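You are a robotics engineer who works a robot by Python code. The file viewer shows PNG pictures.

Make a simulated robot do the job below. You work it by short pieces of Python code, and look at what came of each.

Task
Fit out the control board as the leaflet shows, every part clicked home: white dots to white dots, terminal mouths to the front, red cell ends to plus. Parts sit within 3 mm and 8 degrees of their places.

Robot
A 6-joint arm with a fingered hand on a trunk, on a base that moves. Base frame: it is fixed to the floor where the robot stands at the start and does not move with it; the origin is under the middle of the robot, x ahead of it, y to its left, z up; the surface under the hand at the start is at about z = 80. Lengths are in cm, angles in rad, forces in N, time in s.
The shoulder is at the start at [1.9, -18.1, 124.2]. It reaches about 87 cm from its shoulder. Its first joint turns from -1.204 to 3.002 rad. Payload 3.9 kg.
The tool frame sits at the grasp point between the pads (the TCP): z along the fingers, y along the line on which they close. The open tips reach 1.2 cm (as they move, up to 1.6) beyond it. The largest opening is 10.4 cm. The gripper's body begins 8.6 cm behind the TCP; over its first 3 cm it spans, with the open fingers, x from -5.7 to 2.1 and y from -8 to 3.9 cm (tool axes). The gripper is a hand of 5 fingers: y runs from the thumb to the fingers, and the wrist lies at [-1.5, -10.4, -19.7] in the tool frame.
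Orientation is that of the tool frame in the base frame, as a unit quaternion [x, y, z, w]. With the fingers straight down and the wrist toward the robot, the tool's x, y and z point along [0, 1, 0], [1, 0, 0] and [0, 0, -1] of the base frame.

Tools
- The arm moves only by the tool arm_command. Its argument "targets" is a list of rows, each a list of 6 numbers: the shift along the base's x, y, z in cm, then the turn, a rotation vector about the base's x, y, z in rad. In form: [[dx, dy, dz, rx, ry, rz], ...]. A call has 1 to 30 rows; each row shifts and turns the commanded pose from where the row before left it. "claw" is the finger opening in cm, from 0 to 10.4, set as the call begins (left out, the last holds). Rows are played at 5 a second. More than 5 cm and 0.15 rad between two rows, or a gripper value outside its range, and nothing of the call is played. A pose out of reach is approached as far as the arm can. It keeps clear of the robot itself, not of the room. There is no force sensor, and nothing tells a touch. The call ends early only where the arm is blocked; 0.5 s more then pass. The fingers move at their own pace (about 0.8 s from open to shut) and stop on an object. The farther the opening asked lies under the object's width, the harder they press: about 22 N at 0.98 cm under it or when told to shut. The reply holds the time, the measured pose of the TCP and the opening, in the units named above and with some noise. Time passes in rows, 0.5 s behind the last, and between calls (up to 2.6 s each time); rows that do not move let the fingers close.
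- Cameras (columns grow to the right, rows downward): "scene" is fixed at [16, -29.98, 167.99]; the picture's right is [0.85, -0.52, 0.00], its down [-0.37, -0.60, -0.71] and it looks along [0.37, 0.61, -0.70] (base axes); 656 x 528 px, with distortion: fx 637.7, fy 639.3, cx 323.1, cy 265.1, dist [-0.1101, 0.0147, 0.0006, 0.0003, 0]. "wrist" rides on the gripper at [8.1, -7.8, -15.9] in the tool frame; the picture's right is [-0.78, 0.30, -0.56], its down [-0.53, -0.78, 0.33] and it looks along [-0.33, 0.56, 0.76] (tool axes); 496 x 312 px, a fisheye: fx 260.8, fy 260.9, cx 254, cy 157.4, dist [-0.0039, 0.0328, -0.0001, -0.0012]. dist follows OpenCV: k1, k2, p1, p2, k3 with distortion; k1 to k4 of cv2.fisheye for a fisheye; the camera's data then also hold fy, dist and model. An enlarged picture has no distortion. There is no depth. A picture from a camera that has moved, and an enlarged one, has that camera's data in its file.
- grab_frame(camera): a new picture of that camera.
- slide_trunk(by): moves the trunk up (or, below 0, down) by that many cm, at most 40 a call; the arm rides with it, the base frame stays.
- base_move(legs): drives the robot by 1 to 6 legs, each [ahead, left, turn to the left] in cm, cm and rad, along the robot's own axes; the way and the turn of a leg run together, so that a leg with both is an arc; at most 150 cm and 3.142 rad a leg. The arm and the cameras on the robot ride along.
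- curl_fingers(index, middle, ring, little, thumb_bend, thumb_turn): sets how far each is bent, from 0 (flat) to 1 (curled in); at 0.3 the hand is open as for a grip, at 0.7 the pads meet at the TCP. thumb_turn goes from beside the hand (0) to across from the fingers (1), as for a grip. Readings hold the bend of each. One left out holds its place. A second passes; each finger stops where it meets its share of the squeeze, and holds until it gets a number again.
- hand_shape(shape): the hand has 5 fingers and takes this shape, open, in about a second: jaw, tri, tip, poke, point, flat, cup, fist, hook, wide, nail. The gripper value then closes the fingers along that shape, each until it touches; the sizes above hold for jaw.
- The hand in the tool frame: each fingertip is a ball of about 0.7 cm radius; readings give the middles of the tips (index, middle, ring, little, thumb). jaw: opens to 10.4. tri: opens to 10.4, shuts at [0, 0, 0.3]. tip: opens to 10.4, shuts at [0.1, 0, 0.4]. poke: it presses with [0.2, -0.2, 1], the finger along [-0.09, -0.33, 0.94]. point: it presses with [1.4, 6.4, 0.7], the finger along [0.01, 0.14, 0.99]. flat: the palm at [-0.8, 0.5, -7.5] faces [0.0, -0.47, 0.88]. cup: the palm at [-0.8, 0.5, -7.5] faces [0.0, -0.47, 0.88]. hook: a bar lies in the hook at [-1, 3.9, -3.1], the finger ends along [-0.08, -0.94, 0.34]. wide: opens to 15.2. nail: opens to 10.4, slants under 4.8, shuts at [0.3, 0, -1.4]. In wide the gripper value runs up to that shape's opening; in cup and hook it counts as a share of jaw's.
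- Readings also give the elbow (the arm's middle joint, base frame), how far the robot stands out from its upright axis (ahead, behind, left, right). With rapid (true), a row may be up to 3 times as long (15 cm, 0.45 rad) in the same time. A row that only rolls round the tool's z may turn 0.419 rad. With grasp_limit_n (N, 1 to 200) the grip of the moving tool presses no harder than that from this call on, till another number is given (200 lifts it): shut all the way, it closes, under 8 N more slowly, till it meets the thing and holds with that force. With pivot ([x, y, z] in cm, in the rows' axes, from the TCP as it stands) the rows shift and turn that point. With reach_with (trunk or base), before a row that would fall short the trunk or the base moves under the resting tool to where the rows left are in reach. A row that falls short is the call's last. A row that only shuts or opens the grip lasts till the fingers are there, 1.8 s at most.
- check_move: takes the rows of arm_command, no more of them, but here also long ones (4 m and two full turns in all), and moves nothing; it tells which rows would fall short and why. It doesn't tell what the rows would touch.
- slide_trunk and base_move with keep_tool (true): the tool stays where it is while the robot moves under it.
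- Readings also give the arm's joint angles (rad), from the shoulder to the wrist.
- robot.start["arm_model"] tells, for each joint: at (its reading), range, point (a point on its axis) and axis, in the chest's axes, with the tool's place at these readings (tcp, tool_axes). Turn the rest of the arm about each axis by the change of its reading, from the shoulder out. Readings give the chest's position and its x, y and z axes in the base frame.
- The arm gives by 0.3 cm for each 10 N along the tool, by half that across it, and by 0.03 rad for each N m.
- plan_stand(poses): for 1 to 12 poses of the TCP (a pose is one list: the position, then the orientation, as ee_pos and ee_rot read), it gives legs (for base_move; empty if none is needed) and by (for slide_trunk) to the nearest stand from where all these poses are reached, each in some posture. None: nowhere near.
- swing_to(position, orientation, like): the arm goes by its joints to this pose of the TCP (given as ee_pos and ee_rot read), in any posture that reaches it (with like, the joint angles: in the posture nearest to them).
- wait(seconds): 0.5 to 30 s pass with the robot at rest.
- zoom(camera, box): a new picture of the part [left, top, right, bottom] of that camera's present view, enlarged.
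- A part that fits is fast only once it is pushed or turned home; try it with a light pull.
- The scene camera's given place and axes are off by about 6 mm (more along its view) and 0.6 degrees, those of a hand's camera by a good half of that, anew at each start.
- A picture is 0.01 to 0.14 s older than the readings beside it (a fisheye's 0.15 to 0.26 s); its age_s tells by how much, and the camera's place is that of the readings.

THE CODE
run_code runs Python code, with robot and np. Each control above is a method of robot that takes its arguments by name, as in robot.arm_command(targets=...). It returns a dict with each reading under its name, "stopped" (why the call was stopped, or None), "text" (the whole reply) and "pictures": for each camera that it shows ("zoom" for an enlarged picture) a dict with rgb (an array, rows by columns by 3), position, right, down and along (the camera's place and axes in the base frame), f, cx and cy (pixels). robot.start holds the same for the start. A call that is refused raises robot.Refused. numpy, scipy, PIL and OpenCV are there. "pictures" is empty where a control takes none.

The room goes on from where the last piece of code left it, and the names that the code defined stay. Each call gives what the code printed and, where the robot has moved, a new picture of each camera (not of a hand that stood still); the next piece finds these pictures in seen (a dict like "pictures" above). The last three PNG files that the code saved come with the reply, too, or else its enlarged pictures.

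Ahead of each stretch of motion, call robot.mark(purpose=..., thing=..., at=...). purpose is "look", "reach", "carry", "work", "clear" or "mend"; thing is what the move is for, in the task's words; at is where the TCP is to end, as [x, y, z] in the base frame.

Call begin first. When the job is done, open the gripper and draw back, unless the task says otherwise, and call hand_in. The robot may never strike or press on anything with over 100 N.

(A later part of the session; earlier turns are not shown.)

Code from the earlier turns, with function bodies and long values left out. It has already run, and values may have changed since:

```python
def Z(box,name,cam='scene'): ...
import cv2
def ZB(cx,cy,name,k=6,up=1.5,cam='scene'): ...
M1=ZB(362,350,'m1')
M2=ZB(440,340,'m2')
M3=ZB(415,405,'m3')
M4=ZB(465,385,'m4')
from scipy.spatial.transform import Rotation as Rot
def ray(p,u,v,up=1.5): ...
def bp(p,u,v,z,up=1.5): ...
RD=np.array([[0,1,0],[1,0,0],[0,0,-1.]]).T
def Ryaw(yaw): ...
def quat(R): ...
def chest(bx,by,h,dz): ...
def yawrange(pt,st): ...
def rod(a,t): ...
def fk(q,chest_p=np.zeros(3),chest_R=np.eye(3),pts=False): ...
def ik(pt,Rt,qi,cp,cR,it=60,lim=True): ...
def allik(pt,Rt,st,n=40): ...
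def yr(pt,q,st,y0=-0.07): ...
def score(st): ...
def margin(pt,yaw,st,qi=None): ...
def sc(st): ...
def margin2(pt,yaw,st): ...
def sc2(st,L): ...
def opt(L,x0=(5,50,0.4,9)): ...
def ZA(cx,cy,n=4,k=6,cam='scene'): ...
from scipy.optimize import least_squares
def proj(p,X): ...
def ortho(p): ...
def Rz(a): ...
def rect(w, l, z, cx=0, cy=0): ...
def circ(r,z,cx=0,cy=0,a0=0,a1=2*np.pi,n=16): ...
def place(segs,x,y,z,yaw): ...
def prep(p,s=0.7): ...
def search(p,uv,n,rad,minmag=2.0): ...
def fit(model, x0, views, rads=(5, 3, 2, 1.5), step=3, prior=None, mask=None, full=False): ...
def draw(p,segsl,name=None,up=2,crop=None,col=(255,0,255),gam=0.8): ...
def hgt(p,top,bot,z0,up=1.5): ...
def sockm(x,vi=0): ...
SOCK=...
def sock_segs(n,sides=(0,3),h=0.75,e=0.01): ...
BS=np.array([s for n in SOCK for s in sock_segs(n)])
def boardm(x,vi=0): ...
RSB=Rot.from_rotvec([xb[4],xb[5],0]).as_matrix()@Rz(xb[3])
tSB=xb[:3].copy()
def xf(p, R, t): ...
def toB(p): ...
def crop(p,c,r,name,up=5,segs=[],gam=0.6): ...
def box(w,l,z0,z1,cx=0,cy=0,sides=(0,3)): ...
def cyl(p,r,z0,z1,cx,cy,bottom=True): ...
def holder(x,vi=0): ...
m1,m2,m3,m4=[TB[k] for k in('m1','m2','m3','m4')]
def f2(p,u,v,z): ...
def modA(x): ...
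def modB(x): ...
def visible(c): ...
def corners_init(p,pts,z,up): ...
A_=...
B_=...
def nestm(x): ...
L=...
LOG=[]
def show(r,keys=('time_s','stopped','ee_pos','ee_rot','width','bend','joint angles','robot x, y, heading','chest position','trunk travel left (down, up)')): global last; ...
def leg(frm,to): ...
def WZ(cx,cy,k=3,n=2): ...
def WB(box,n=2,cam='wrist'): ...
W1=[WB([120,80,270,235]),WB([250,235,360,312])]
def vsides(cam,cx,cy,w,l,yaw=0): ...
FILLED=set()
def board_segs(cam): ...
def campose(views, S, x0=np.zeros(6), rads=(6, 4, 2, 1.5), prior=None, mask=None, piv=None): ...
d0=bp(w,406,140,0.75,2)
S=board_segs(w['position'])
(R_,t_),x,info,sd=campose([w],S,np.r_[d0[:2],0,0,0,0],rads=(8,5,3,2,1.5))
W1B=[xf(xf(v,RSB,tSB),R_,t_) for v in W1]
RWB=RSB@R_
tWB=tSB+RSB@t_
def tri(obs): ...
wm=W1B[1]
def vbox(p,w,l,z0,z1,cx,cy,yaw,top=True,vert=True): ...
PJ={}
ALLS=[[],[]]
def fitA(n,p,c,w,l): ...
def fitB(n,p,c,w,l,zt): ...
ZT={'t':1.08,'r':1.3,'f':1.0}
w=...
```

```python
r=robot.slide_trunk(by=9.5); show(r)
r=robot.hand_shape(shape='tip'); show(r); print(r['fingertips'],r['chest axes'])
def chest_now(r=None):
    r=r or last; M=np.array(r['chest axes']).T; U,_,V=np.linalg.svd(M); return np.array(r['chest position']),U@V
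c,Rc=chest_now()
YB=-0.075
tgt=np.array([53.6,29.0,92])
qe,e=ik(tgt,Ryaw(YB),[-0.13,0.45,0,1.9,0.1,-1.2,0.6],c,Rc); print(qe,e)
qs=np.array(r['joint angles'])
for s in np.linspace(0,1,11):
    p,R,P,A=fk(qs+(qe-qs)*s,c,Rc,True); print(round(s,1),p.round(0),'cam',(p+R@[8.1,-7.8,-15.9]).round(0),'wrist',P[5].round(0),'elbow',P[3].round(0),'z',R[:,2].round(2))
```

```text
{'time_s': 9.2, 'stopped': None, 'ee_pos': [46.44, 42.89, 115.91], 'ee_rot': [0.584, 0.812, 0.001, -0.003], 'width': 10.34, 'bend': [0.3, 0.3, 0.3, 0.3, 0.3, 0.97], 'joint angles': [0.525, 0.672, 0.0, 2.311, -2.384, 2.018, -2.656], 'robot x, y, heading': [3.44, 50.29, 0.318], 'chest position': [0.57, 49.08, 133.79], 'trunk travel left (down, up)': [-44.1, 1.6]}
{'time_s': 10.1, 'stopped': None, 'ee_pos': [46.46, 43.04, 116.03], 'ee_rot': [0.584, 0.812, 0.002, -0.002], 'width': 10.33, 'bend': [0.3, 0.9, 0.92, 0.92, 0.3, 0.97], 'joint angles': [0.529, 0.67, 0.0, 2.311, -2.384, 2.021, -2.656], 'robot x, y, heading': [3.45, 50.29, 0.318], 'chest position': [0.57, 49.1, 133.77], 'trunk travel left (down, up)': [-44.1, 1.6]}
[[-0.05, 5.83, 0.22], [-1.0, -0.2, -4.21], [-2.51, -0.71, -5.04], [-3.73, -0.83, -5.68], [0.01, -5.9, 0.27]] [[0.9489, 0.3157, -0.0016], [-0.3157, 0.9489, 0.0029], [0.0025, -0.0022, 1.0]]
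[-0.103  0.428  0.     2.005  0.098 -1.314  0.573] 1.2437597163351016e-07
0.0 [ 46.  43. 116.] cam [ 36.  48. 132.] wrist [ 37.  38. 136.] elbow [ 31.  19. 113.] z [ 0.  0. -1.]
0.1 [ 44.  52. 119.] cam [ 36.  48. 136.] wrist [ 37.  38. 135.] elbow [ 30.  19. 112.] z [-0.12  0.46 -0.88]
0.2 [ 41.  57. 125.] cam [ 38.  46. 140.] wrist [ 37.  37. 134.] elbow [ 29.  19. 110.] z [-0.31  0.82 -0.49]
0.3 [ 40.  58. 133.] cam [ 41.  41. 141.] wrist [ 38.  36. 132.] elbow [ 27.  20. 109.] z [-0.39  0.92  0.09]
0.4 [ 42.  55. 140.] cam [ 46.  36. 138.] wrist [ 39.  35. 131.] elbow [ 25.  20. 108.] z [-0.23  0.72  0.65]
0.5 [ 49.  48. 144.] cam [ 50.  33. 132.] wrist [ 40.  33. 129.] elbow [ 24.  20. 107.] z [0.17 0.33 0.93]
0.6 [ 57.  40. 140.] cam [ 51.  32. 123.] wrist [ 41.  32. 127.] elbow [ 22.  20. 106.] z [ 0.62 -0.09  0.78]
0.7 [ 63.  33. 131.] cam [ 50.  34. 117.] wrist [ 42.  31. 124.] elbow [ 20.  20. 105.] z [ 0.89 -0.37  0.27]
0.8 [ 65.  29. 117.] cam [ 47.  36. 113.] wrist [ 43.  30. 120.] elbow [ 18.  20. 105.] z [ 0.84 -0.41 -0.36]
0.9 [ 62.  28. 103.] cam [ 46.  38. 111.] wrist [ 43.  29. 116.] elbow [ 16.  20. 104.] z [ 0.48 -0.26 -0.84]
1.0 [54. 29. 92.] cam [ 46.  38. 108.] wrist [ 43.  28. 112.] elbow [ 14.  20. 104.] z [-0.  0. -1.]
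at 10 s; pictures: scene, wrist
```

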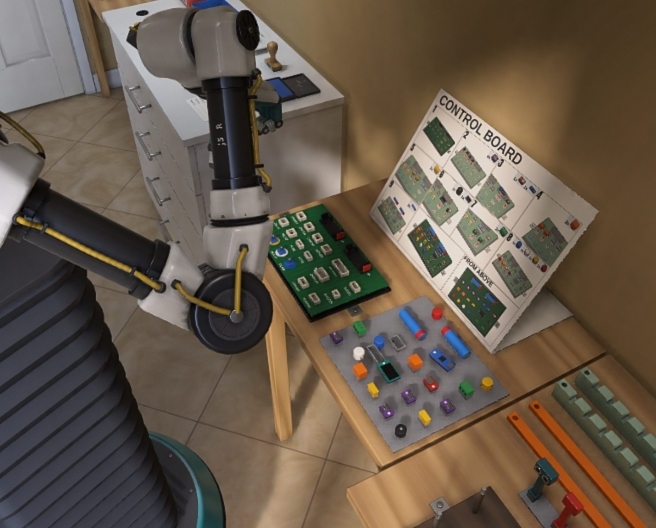

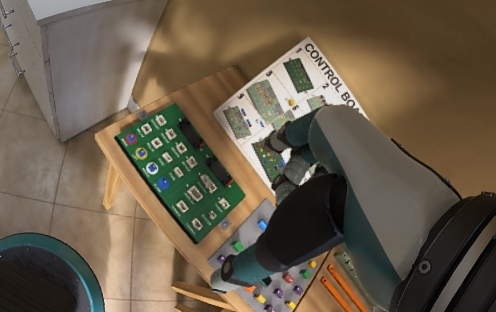

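```python
CAL=[]
def pose_of(r): return np.array(r['ee_pos'],float),Rot.from_quat(r['ee_rot']).as_matrix()
def camT(p): 
    p=ortho(p); return np.array(p['position'],float),np.array([p['right'],p['down'],p['along']]).T
CAL.append((LOG[0],W1[0],W1B[0]))
w2=WB([115,95,250,250])
w=xf(w2,RWB,tWB); S=board_segs(w['position'])
(R_,t_),x,info,sd=campose([w],S,rads=(6,4,2,1.5)); print(x,info,sd)
CAL.append((LOG[-1],w2,xf(w,R_,t_)))
for r_,p_,_ in CAL:
    e,R=pose_of(r_); o,C=camT(p_); print('mount from readings',R.T@(o-e),Rot.from_matrix(R.T@C).as_rotvec())
robot.mark(purpose='reach',thing='driver',at=[53.6,29.0,82.4])
try:
    r=robot.swing_to(position=[53.6,29.0,92.0],orientation=quat(Ryaw(YB)),like=qe.tolist()); show(r)
except robot.Refused as ex: print('refused',ex)
```

```text
[-0.032 -0.109  0.019 -0.001 -0.002 -0.001] (701, 0.05, 0.98) [0.01  0.004 0.021 0.002 0.002 0.001]
mount from readings [  8.13   -7.729 -15.752] [-0.674  0.672  2.507]
mount from readings [  8.092  -7.774 -15.712] [-0.676  0.673  2.507]
{'time_s': 16.1, 'stopped': None, 'ee_pos': [53.63, 28.9, 91.74], 'ee_rot': [0.734, 0.679, 0.0, -0.002], 'width': 10.39, 'bend': [0.3, 0.93, 0.95, 0.96, 0.3, 0.97], 'joint angles': [-0.101, 0.419, 0.0, 2.007, 0.089, -1.321, 0.572], 'robot x, y, heading': [3.45, 50.29, 0.318], 'chest position': [0.56, 48.92, 133.71], 'trunk travel left (down, up)': [-44.1, 1.6]}
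at 16 s; pictures: scene, wrist, 059_zoom.png, 060_zoom.png
```

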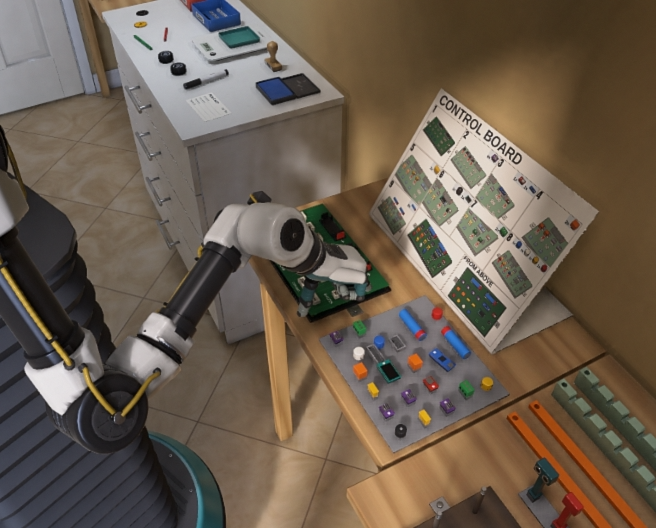

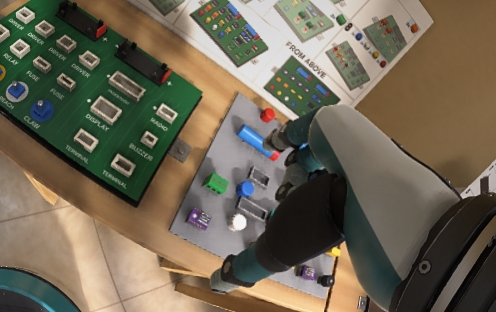

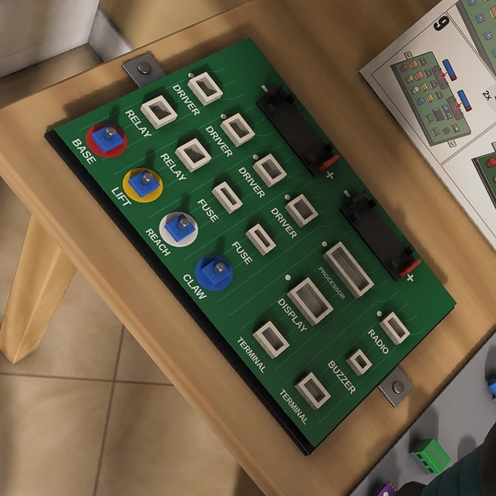

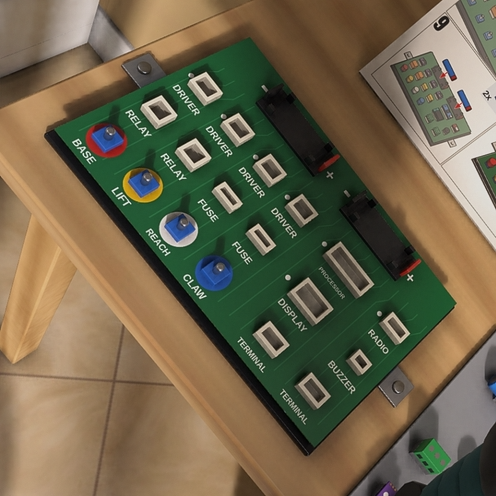

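```python
wa=WB([20,40,190,200]); wb=WB([175,160,280,240]); wc=WB([225,95,315,185])
w=xf(wa,RWB,tWB); S=board_segs(w['position'])
(R_,t_),x,info,sd=campose([w],S,rads=(8,6,4,2,1.5)); print(x,info,sd)
W3=[xf(xf(v,RWB,tWB),R_,t_) for v in (wa,wb,wc)]
CAL.append((LOG[-1],wa,W3[0]))
e,R=pose_of(last); o,C=camT(wa); print('mount from readings',R.T@(o-e),Rot.from_matrix(R.T@C).as_rotvec())
print(last['fingertips'])
sc_=toB(ZA(330,295,n=2))
_=draw(W3[1],[],'o1');_=draw(W3[2],[],'o2'); _=draw(sc_,[],'o3')
```

```text
[ 0.337  0.132  0.026  0.003  0.001 -0.003] (1107, 0.09, 1.0) [0.004 0.004 0.008 0.001 0.001 0.   ]
mount from readings [  8.219  -7.755 -15.815] [-0.676  0.673  2.507]
[[-0.01, 5.76, 0.2], [-0.85, -0.37, -4.74], [-2.52, -0.76, -5.57], [-3.63, -0.81, -6.14], [0.0, -6.0, 0.19]]
at 16 s; pictures: o1.png, o2.png, o3.png
```

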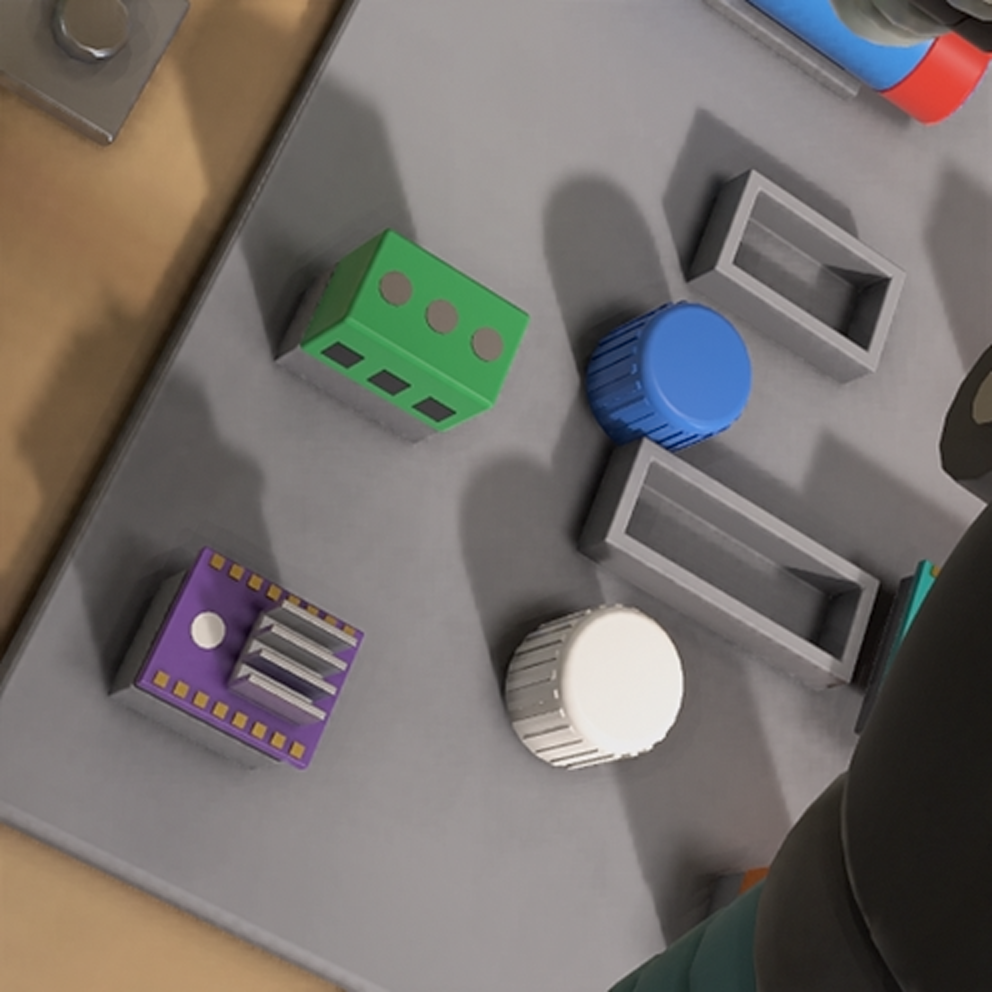

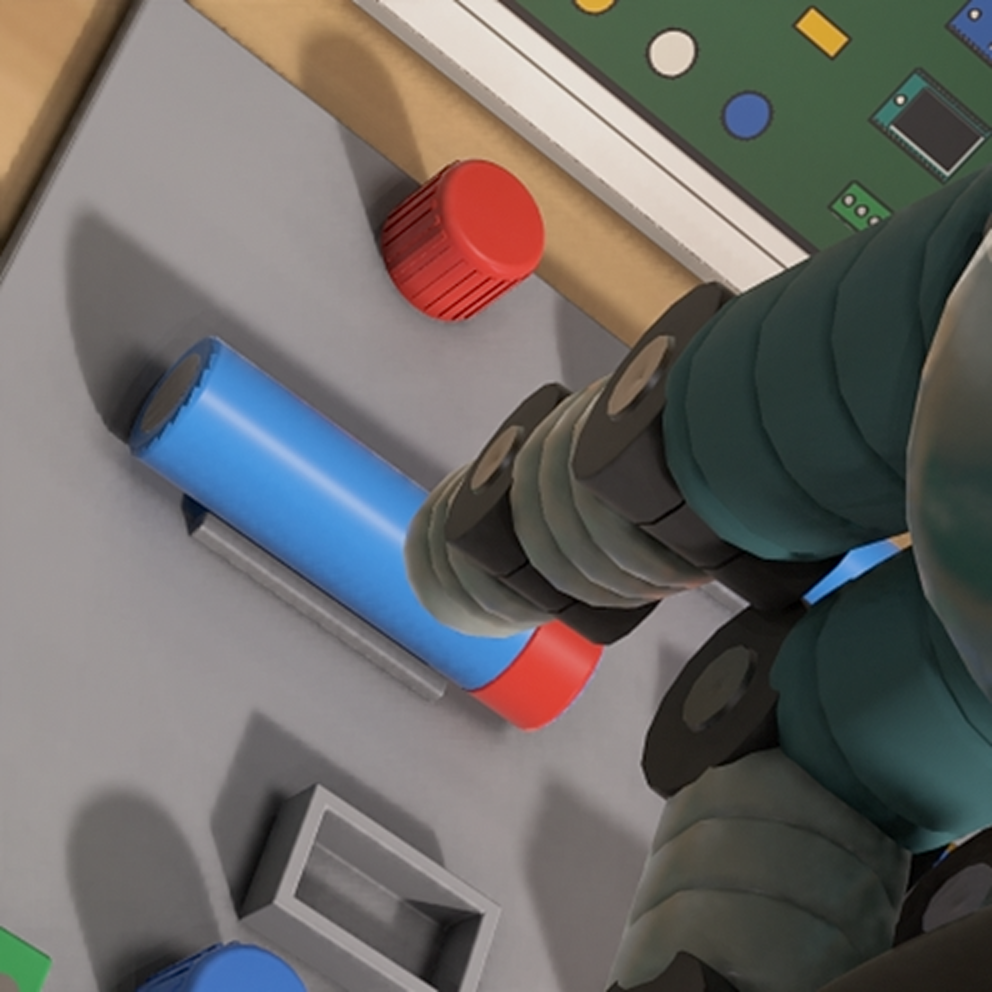

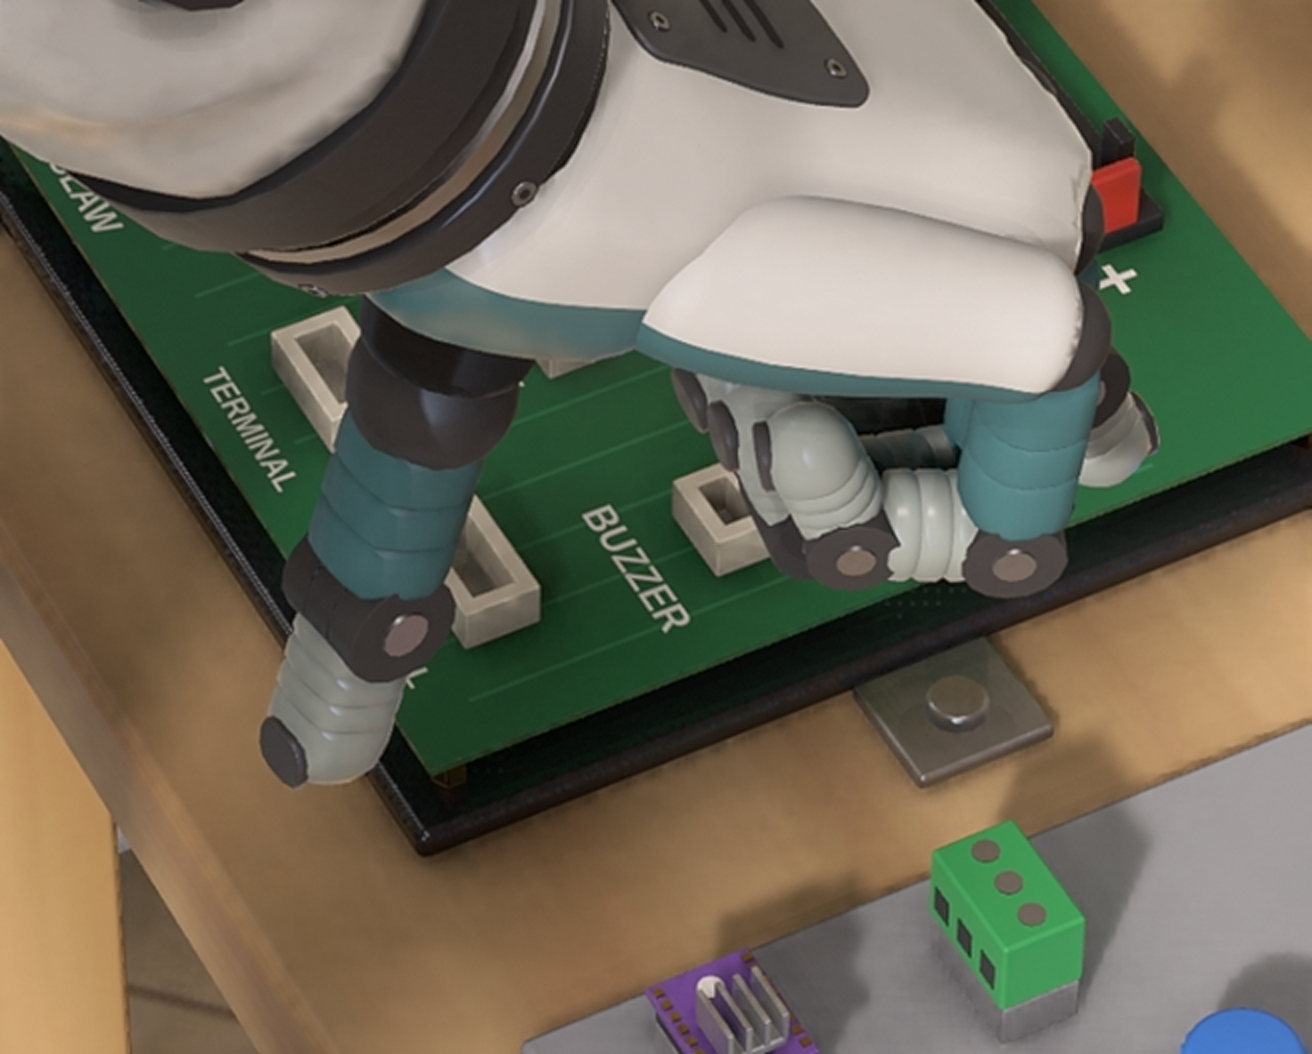

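```python
ZM=-1.0
M1b,M2b,M3b,M4b=[toB(v) for v in (M1,M2,M3,M4)]
w3b,w3c=W3[1],W3[2]
def run(name,m,x0,V,rads=(4,3,2,1.5),prior=None):
    x,info=fit(m,x0,V,rads=rads,prior=prior); print(name,x,info); PJ[name]=x
    for i,v in enumerate(V): OV.setdefault(id(v),[]).append(m(x,i))
    return x
OV={}
print('dA dot',tri([(m1,290,329,2),(w3b,207,630,2)]),'tA',tri([(m1,588,226,2),(w3b,442,316,2)]))
V=[m1,w3b]
c,w,l,yaw=corners_init(w3b,[(134,683),(206,546),(366,630),(304,770)],0.42,2)
run('dA',lambda x,vi:place(rect(x[3],x[4],x[5]),x[0],x[1],0,x[2]),[c[0],c[1],0,w,l,0.42],V)
c=tri([(m1,588,226,2),(w3b,442,316,2)])[0]
run('tA',lambda x,vi:np.array(vbox(V[vi],x[3],x[4],x[6],x[5],x[0],x[1],x[2])),[c[0],c[1],0,1.4,2.2,1.08,-0.25],V)
for n,a,b in [('kW',(581,534),(622,680)),('kB',(823,396),(697,368))]:
    c=tri([(m1,*a,2),(w3b,*b,2)])[0]; print(c)
    run(n,lambda x,vi:np.array(cyl(V[vi],x[2],x[4],x[3],x[0],x[1])),[c[0],c[1],0.9,c[2],ZM],V)
V=[m2,w3c]; c=tri([(M2b,463,134,1.5),(w3c,493,219,2)])[0]; print(c)
run('kR',lambda x,vi:np.array(cyl(V[vi],x[2],x[4],x[3],x[0],x[1])),[c[0],c[1],0.9,c[2],ZM],V)
V=[m4,wm]; c=tri([(M4b,685,359,1.5),(wm,755,360,2)])[0]; print(c)
run('kY',lambda x,vi:np.array(cyl(V[vi],x[2],x[4],x[3],x[0],x[1])),[c[0],c[1],0.9,c[2],ZM],V)
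c=tri([(m3,1267,266,2),(wm,724,459,2)])[0]
run('tB',lambda x,vi:np.array(vbox(V[vi],x[3],x[4],x[6],x[5],x[0],x[1],x[2])),[c[0],c[1],0,1.4,2.2,1.08,-0.25],V)
V=[m2]; c,w,l,yaw=corners_init(M2b,[(209,541),(277,511),(335,581),(267,614)],1.27,1.5)
run('rB',lambda x,vi:np.array(vbox(V[vi],x[3],x[4],-0.25,1.27,x[0],x[1],x[2])),[c[0],c[1],0,1.56,1.95],V)
c,w,l,yaw=corners_init(M2b,[(385,514),(459,460),(634,611),(561,668)],0.3,1.5)
run('proc',lambda x,vi:place(rect(x[3],x[4],0.3),x[0],x[1],0,x[2]),[c[0],c[1],yaw,w,l],V)
V=[m1,wm]; c,w,l,yaw=corners_init(m1,[(786,697),(944,632),(1093,843),(930,915)],0.3,2)
run('disp',lambda x,vi:place(rect(x[3],x[4],x[5]),x[0],x[1],0,x[2]),[c[0],c[1],yaw,w,l,0.3],V)
V=[m3]
run('buz',lambda x,vi:np.array(cyl(V[vi],x[2],x[3],0.91,x[0],x[1])),[-8.584,-52.435,0.85,-0.25],V)
print('proc usb corner',tri([(M2b,583,629,1.5),(wm,614,331,2)]),'proc FR',tri([(M2b,561,666,1.5),(wm,600,352,2)]))
_=draw(w3b,OV[id(w3b)],'o1');_=draw(m2,OV[id(m2)],'o2');_=draw(m1,OV[id(m1)],'o3')
```

```text
dA dot (array([ -8.622, -30.918,   0.424]), [0.003, 0.003]) tA (array([ -4.105, -31.718,   1.111]), [0.0, 0.0])
dA [ -8.614 -31.591  -0.001   1.731   2.181   0.338] (177, 0.18, 0.87)
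tA [ -4.097 -31.721   0.002   1.358   2.129   1.057  -0.319] (259, 0.12, 0.89)
[ -6.676 -36.065   0.297]
kW [ -6.654 -36.069   0.94    0.209  -1.07 ] (131, 0.27, 0.84)
[ -2.36  -35.54    0.341]
kB [ -2.326 -35.544   0.899   0.266  -1.147] (112, 0.3, 0.72)
[ 10.238 -34.803   0.335]
kR [ 10.285 -34.82    0.912   0.273  -1.11 ] (110, 0.28, 0.79)
[  8.805 -51.334   0.285]
kY [  8.876 -51.374   0.929   0.247  -1.031] (98, 0.27, 0.84)
tB [  4.889 -50.93    0.004   1.382   2.166   1.074  -0.242] (191, 0.19, 0.89)
rB [  0.38  -42.586  -0.006   1.55    1.947] (127, 0.32, 0.87)
proc [  4.841 -44.112   0.2     2.087   4.653] (138, 0.07, 0.98)
disp [ -4.274 -41.875  -0.02    2.593   4.08    0.192] (204, 0.11, 0.77)
buz [ -8.608 -52.455   0.875  -0.332] (67, 0.29, 0.85)
proc usb corner (array([  4.954, -46.262,   0.668]), [0.042, 0.042]) proc FR (array([  4.402, -46.503,   0.221]), [0.014, 0.014])
at 16 s; pictures: o1.png, o2.png, o3.png
```

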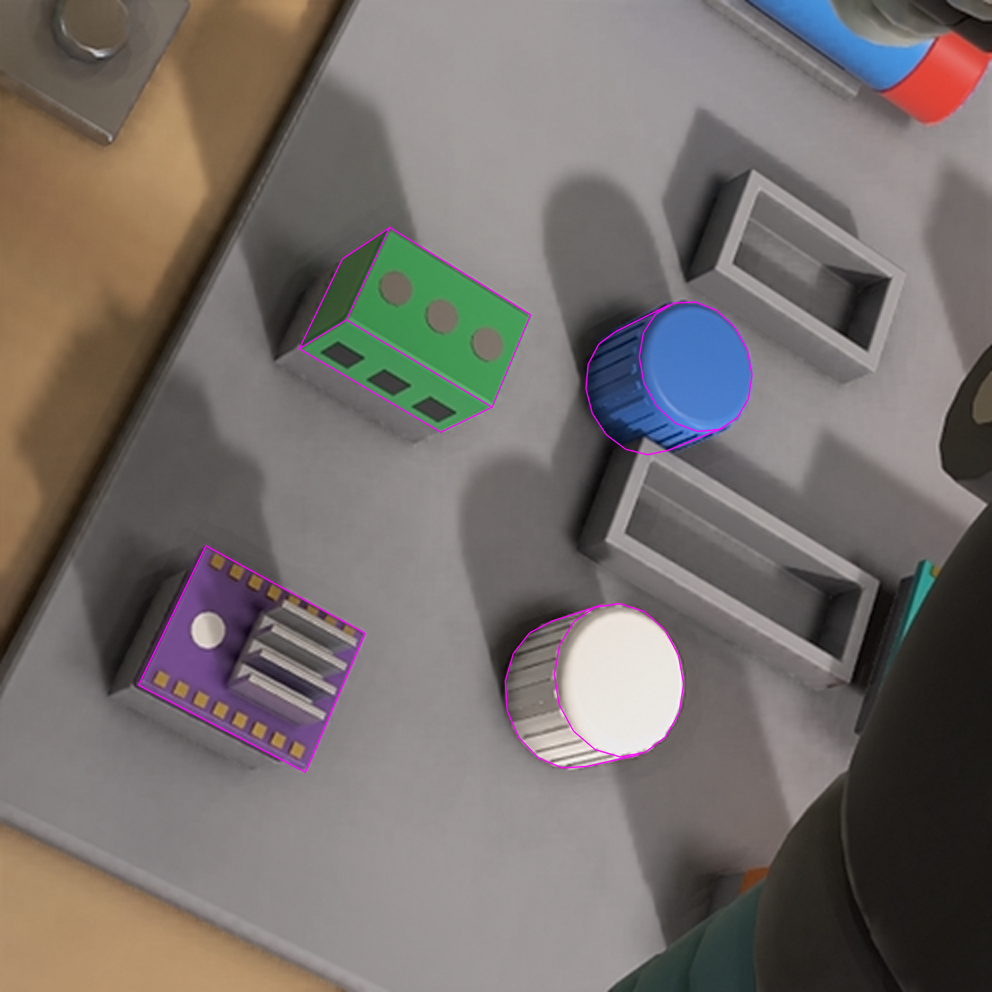

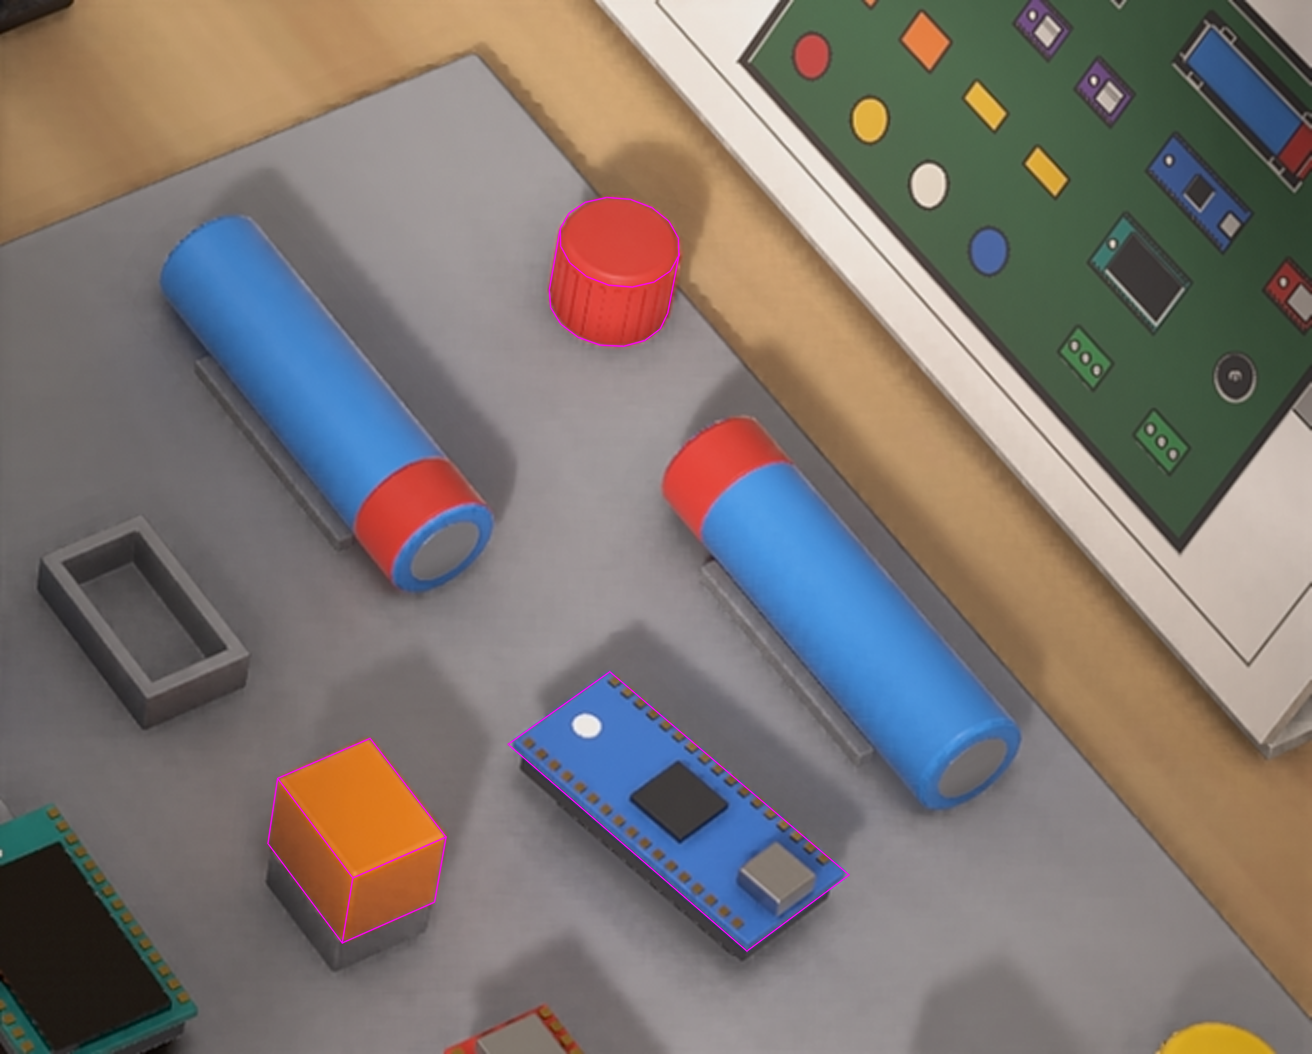

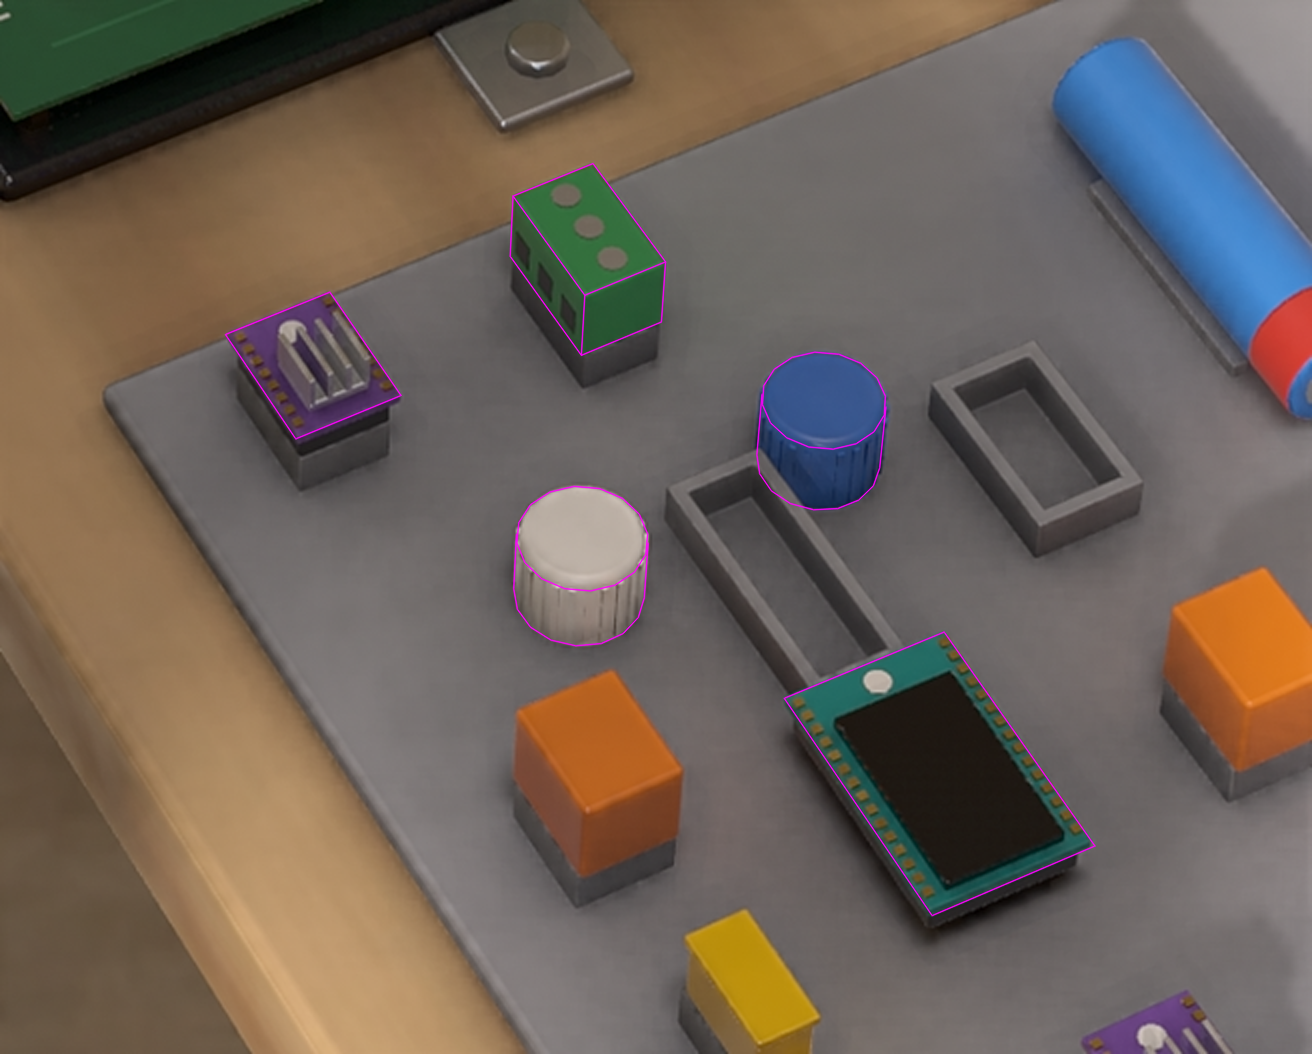

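```python
XN_t=np.array([8.1,-7.8,-15.9]); XN_R=Rot.from_rotvec([-0.6755,0.673,2.507]).as_matrix()
def rv(v): return cv2.Rodrigues(np.array(v,float))[0]
def lg_(R): return cv2.Rodrigues(R)[0].ravel()
def handeye(CAL,wts=None,verbose=True):
    def unpack(x): return x[:3],rv([x[4],x[5],0])@Rz(x[3]),XN_t+x[6:9],rv(x[9:12])@XN_R
    def res(x,pr=True):
        tB,RB,tX,RX=unpack(x); out=[]
        for i,(r_,p_,pb) in enumerate(CAL):
            e,R=pose_of(r_); o,C=camT(pb)
            Rt=RB@C@RX.T; pt=tB+RB@o-Rt@tX
            w=1 if wts is None else wts[i]
            out.append(np.r_[(pt-e)/0.07,lg_(Rt@R.T)/0.003]*w)
        if not pr: return np.array(out)*[.07,.07,.07,.003,.003,.003]
        return np.concatenate(out+[x[4:6]/0.002,x[6:9]/0.25,x[9:12]/0.004])
    s=least_squares(res,np.r_[tWB,-0.075,np.zeros(8)])
    if verbose: print(s.x); print(res(s.x,False))
    return unpack(s.x)
tB,RB,tX,RX=handeye(CAL)
def b2w(X): return tB+RB@np.array(X,float)
YB=float(np.arctan2(RB[1,0],RB[0,0]))
cmd_p=np.array([53.6,29.0,92.0]); cmd_R=Ryaw(-0.075)
def rows_for(way,p0=None,R0=None):
    # way: list of (pos,R,nrows,ease)
    p=(cmd_p if p0 is None else p0).copy(); R=(cmd_R if R0 is None else R0).copy(); rows=[]
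    for pt,Rt in way:
        rows.append(np.r_[np.array(pt)-p,lg_(Rt@R.T)].tolist()); p=np.array(pt,float); R=Rt
    return rows,p,R
def play(way,quiet=False,**kw):
    global cmd_p,cmd_R,last
    rows,p,R=rows_for(way)
    r=robot.arm_command(targets=rows,**kw)
    last=r; LOG.append({k:v for k,v in r.items() if k!='pictures'})
    e,Rm=pose_of(r)
    if r['stopped']:
        print('STOPPED',r['stopped']); cmd_p,cmd_R=e,Rm
    else: cmd_p,cmd_R=p,R
    LOG[-1]['cmd']=(p,R)
    if not quiet: print('t',r['time_s'],'rows',len(rows),'ee',e,'ee-cmd',e-p,lg_(Rm@R.T),'w',r['width'],'tips',r['fingertips'][0],r['fingertips'][4],'chest z',r['chest position'][2])
    return r
def line(p1,R1=None,n=None,v=2.5,p0=None,R0=None,ease=True):
    p0=cmd_p if p0 is None else np.array(p0,float); R0=cmd_R if R0 is None else R0; R1=R0 if R1 is None else R1
    p1=np.array(p1,float); w=lg_(R1@R0.T)
    if n is None: n=int(np.ceil(max(np.linalg.norm(p1-p0)/v,np.linalg.norm(w)/0.09,1)))
    s=np.linspace(0,1,n+1)[1:]
    if ease and n>2: s=0.5*s+0.5*(3*s**2-2*s**3)
    return [(p0+(p1-p0)*a,rv(w*a)@R0) for a in s]
g=b2w([-8.615,-31.59,0.3]); print(g,YB)
r=play(line(g+[0,0,0.35+2.3],Ryaw(YB),n=6),claw=3.0)
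```

```text
[64.685 59.617 82.063 -0.075  0.    -0.001 -0.384 -0.088 -0.001 -0.002  0.    -0.002]
[[ 0.005  0.012 -0.024  0.001  0.     0.   ]
 [ 0.072 -0.019 -0.044  0.001  0.001 -0.   ]
 [-0.076  0.008  0.069 -0.001 -0.001  0.002]]
[53.734 28.758 82.35 ] -0.0747555311691549
t 18.6 rows 6 ee [53.66 28.81 84.91] ee-cmd [-0.074  0.052 -0.09 ] [ 0.001  0.001 -0.002] w 2.86 tips [0.01, 2.25, 0.35] [0.02, -2.29, 0.37] chest z 133.71
at 19 s; pictures: scene, wrist
```

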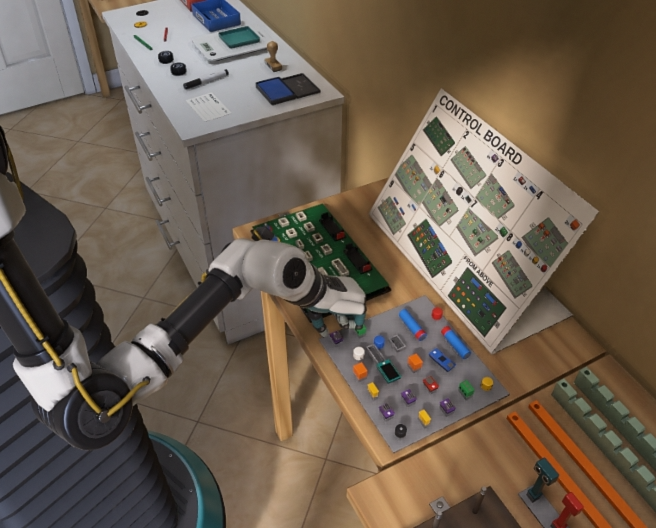

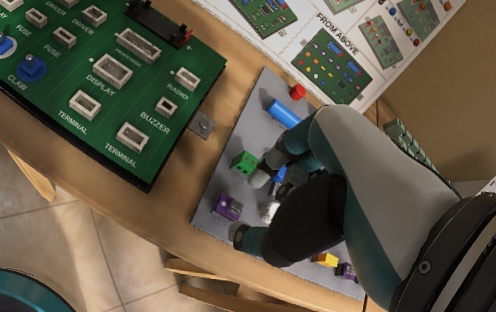

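```python
def wcam_pred(p,r=None):
    # wrist picture with camera predicted from readings + calibration, in board frame
    e,R=pose_of(r or last); p=dict(p); C=RB.T@R@RX
    p['position']=RB.T@(e+R@tX-tB); p['right'],p['down'],p['along']=C.T; return p
def tool_in_B(pb):
    o,C=camT(pb); Rt=C@RX.T; return o-Rt@tX,Rt
wa=WB([30,10,215,170]); wb=WB([200,145,300,255])
w=wcam_pred(wa); S=board_segs(w['position'])
(R_,t_),x,info,sd=campose([w],S,rads=(8,6,4,2,1.5)); print(x,info,sd)
W4=[xf(wcam_pred(v),R_,t_) for v in (wa,wb)]
CAL.append((LOG[-1],wa,W4[0]))
pt,Rt=tool_in_B(W4[0]); print('tool in B',pt,lg_(Rt@RD.T))
def sph(p,c,r):
    d=np.array(c)-p['position']; d/=np.linalg.norm(d); a=np.cross(d,[0,0,1.]); a/=np.linalg.norm(a); b=np.cross(d,a)
    t=np.linspace(0,2*np.pi,25); P=np.array(c)+r*(np.outer(np.cos(t),a)+np.outer(np.sin(t),b)); return np.stack([P[:-1],P[1:]],1)
tips=[pt+Rt@np.array(last['fingertips'][i]) for i in(0,4)]; print(tips)
s4=toB(ZA(338,322,n=2))
drv=place(rect(1.73,2.18,0.36),-8.614,-31.59,0,0)
_=draw(W4[1],[drv]+[sph(W4[1],c,0.7) for c in tips],'o1'); _=draw(s4,[drv]+[sph(s4,c,0.7) for c in tips],'o2',up=3,crop=(100,100,520,430))
```

```text
[ 0.059  0.022 -0.091 -0.     0.001 -0.001] (1148, 0.1, 1.0) [0.005 0.004 0.006 0.    0.001 0.   ]
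tool in B [ -8.737 -31.57    2.94 ] [ 0.001  0.001 -0.001]
[array([ -6.488, -31.562,   2.587]), array([-11.028, -31.548,   2.572])]
at 19 s; pictures: o1.png, o2.png
```

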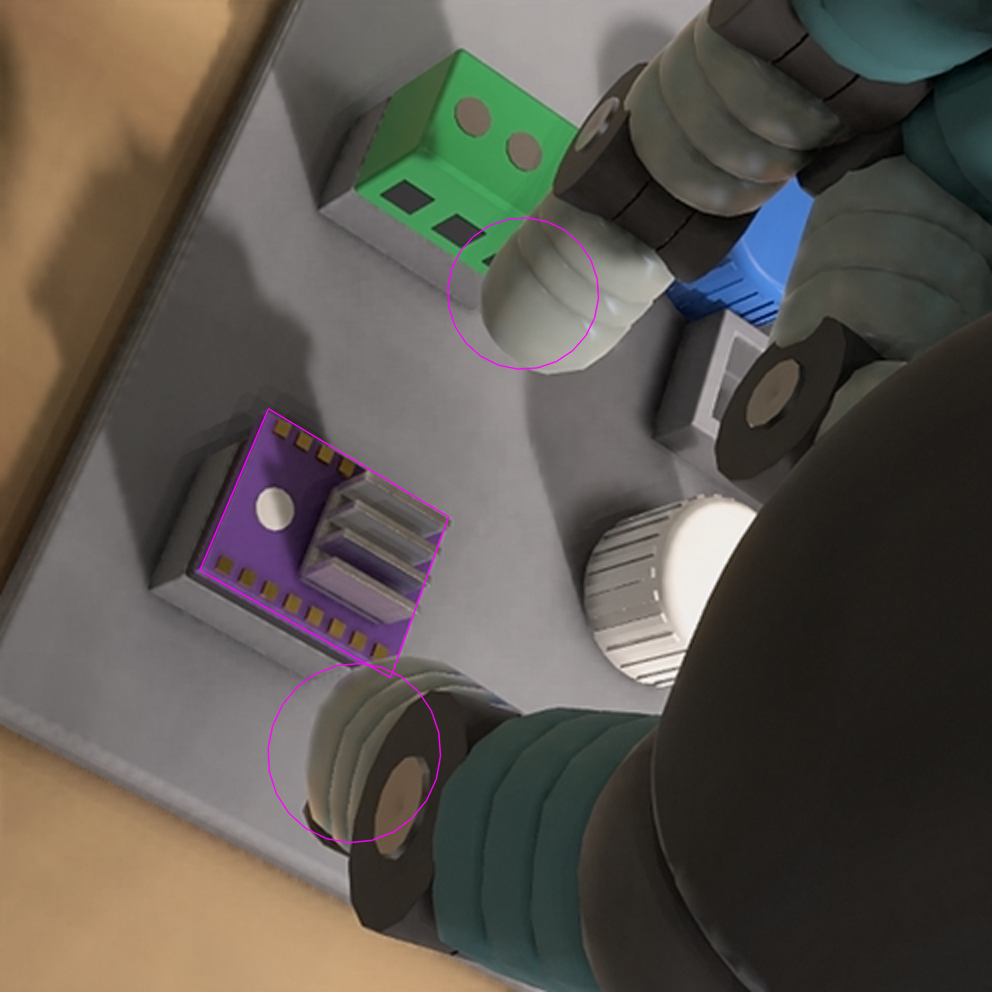

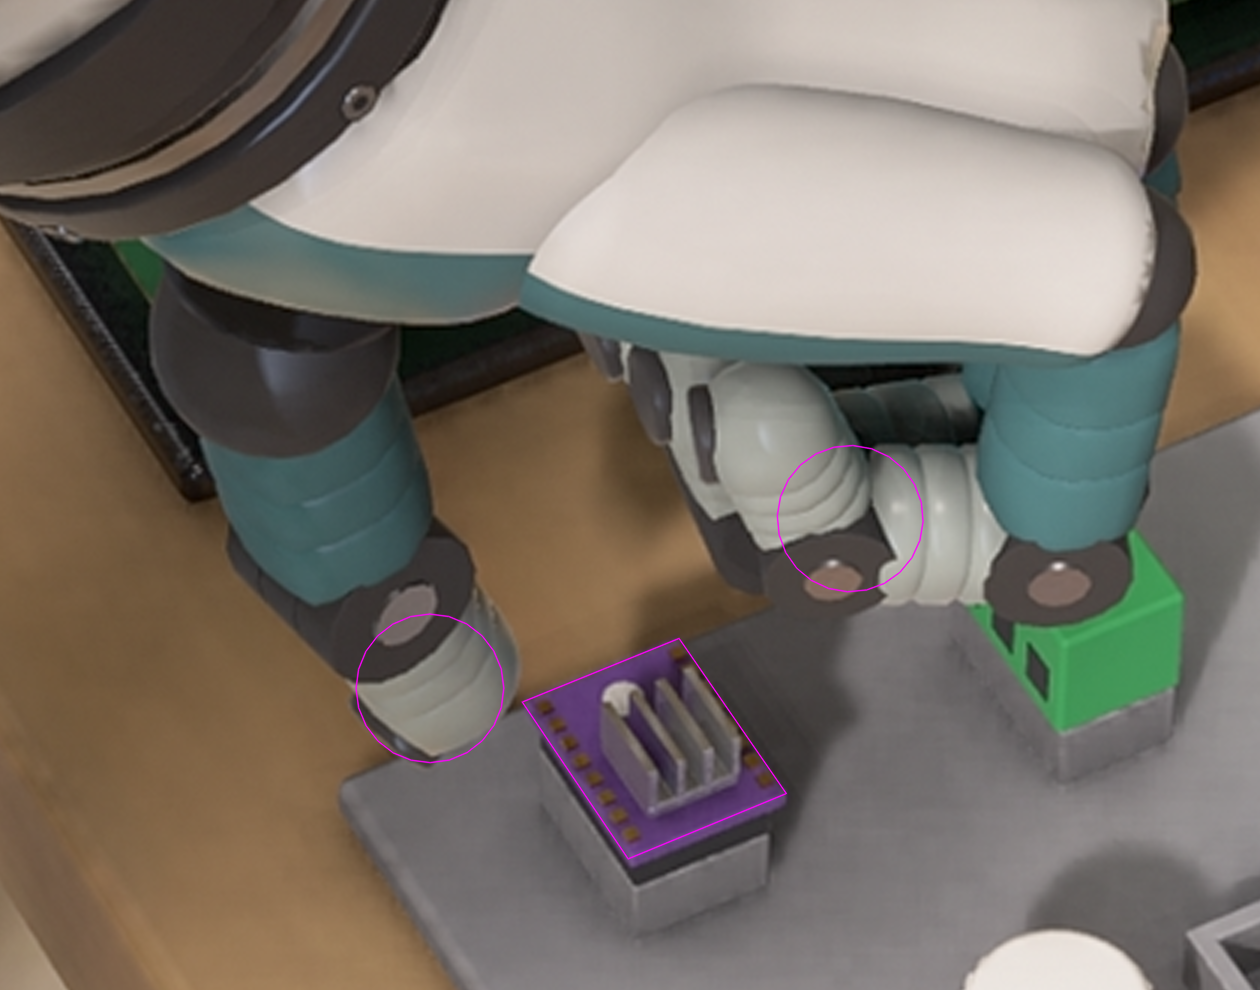

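```python
dfix=np.array([-0.03,-0.17,0.31])
o,C=camT(W4[0]); TCPC=C.T@(pt+dfix-o); print(TCPC)   # true TCP in camera frame
def handeye(CAL,wts=None,verbose=True):
    def unpack(x): return x[:3],rv([x[4],x[5],0])@Rz(x[3]),XN_t+x[6:9],rv(x[9:12])@XN_R
    def res(x,pr=True):
        tB,RB,tX,RX=unpack(x); out=[]
        for i,(r_,p_,pb) in enumerate(CAL):
            e,R=pose_of(r_); o,C=camT(pb)
            Rt=RB@C@RX.T; pt=tB+RB@o-Rt@tX
            w=1 if wts is None else wts[i]
            out.append(np.r_[(pt-e)/0.07,lg_(Rt@R.T)/0.003]*w)
        if not pr: return np.array(out)*[.07,.07,.07,.003,.003,.003]
        return np.concatenate(out+[x[4:6]/0.002,x[6:9]/0.3,x[9:12]/0.004,(-RX.T@tX-TCPC)/0.02])
    s=least_squares(res,np.r_[tWB,-0.075,np.zeros(8)])
    if verbose: print(s.x); print(res(s.x,False))
    return unpack(s.x)
tB,RB,tX,RX=handeye(CAL,[0.3,0.3,1,1]); YB=float(np.arctan2(RB[1,0],RB[0,0]))
pt,Rt=tool_in_B(W4[0]); print(pt)
def on_tool_plane(p,u,v,xt,up=2):
    o,d=ray(p,u,v,up); o=Rt.T@(o-pt); d=Rt.T@d; return o+d*(xt-o[0])/d[0]
for xt in(0.8,1.1,1.4): print(xt,'index DIP cap',on_tool_plane(W4[1],598,125,xt),'thumb IP cap',on_tool_plane(W4[1],402,806,xt))
for xt in(-0.8,-1.0): print('thumb IP cap other side',on_tool_plane(s4,405+300,615+300,xt,3))
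for xt in(0,-0.4): print('middle DIP cap',on_tool_plane(W4[1],772,397,xt))
for xt in(-4.3,-4.8): print('little caps',on_tool_plane(s4,833+300,583+300,xt,3),on_tool_plane(s4,1058+300,587+300,xt,3))
wd=xf(wcam_pred(WB([225,110,345,230])),np.eye(3),np.zeros(3)); 
_=draw(wd,[sph(wd,pt+Rt@np.array(last['fingertips'][i]),0.7) for i in(0,4)],'o1',gam=0.6)
```

```text
[-0.264  3.363 18.858]
[64.824 59.771 81.684 -0.077  0.     0.    -0.201 -0.044  0.308 -0.002  0.    -0.001]
[[ 0.048  0.007 -0.025  0.     0.    -0.   ]
 [ 0.07  -0.003 -0.031  0.001  0.    -0.   ]
 [-0.029  0.014  0.003 -0.001 -0.001  0.001]
 [-0.007 -0.016  0.014  0.001 -0.001 -0.   ]]
[ -8.768 -31.74    3.248]
0.8 index DIP cap [ 0.8    3.176 -0.938] thumb IP cap [ 0.8   -3.233 -1.646]
1.1 index DIP cap [ 1.1    2.71  -1.557] thumb IP cap [ 1.1   -3.428 -2.236]
1.4 index DIP cap [ 1.4    2.244 -2.176] thumb IP cap [ 1.4   -3.623 -2.825]
thumb IP cap other side [-0.8   -3.027 -1.882]
thumb IP cap other side [-1.    -3.13  -2.153]
middle DIP cap [ 0.     0.073 -3.557]
middle DIP cap [-0.4    0.474 -2.948]
little caps [-4.3   -0.52  -4.677] [-4.3    1.854 -3.309]
little caps [-4.8   -0.815 -5.372] [-4.8    1.538 -4.016]
at 19 s; pictures: o1.png
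```

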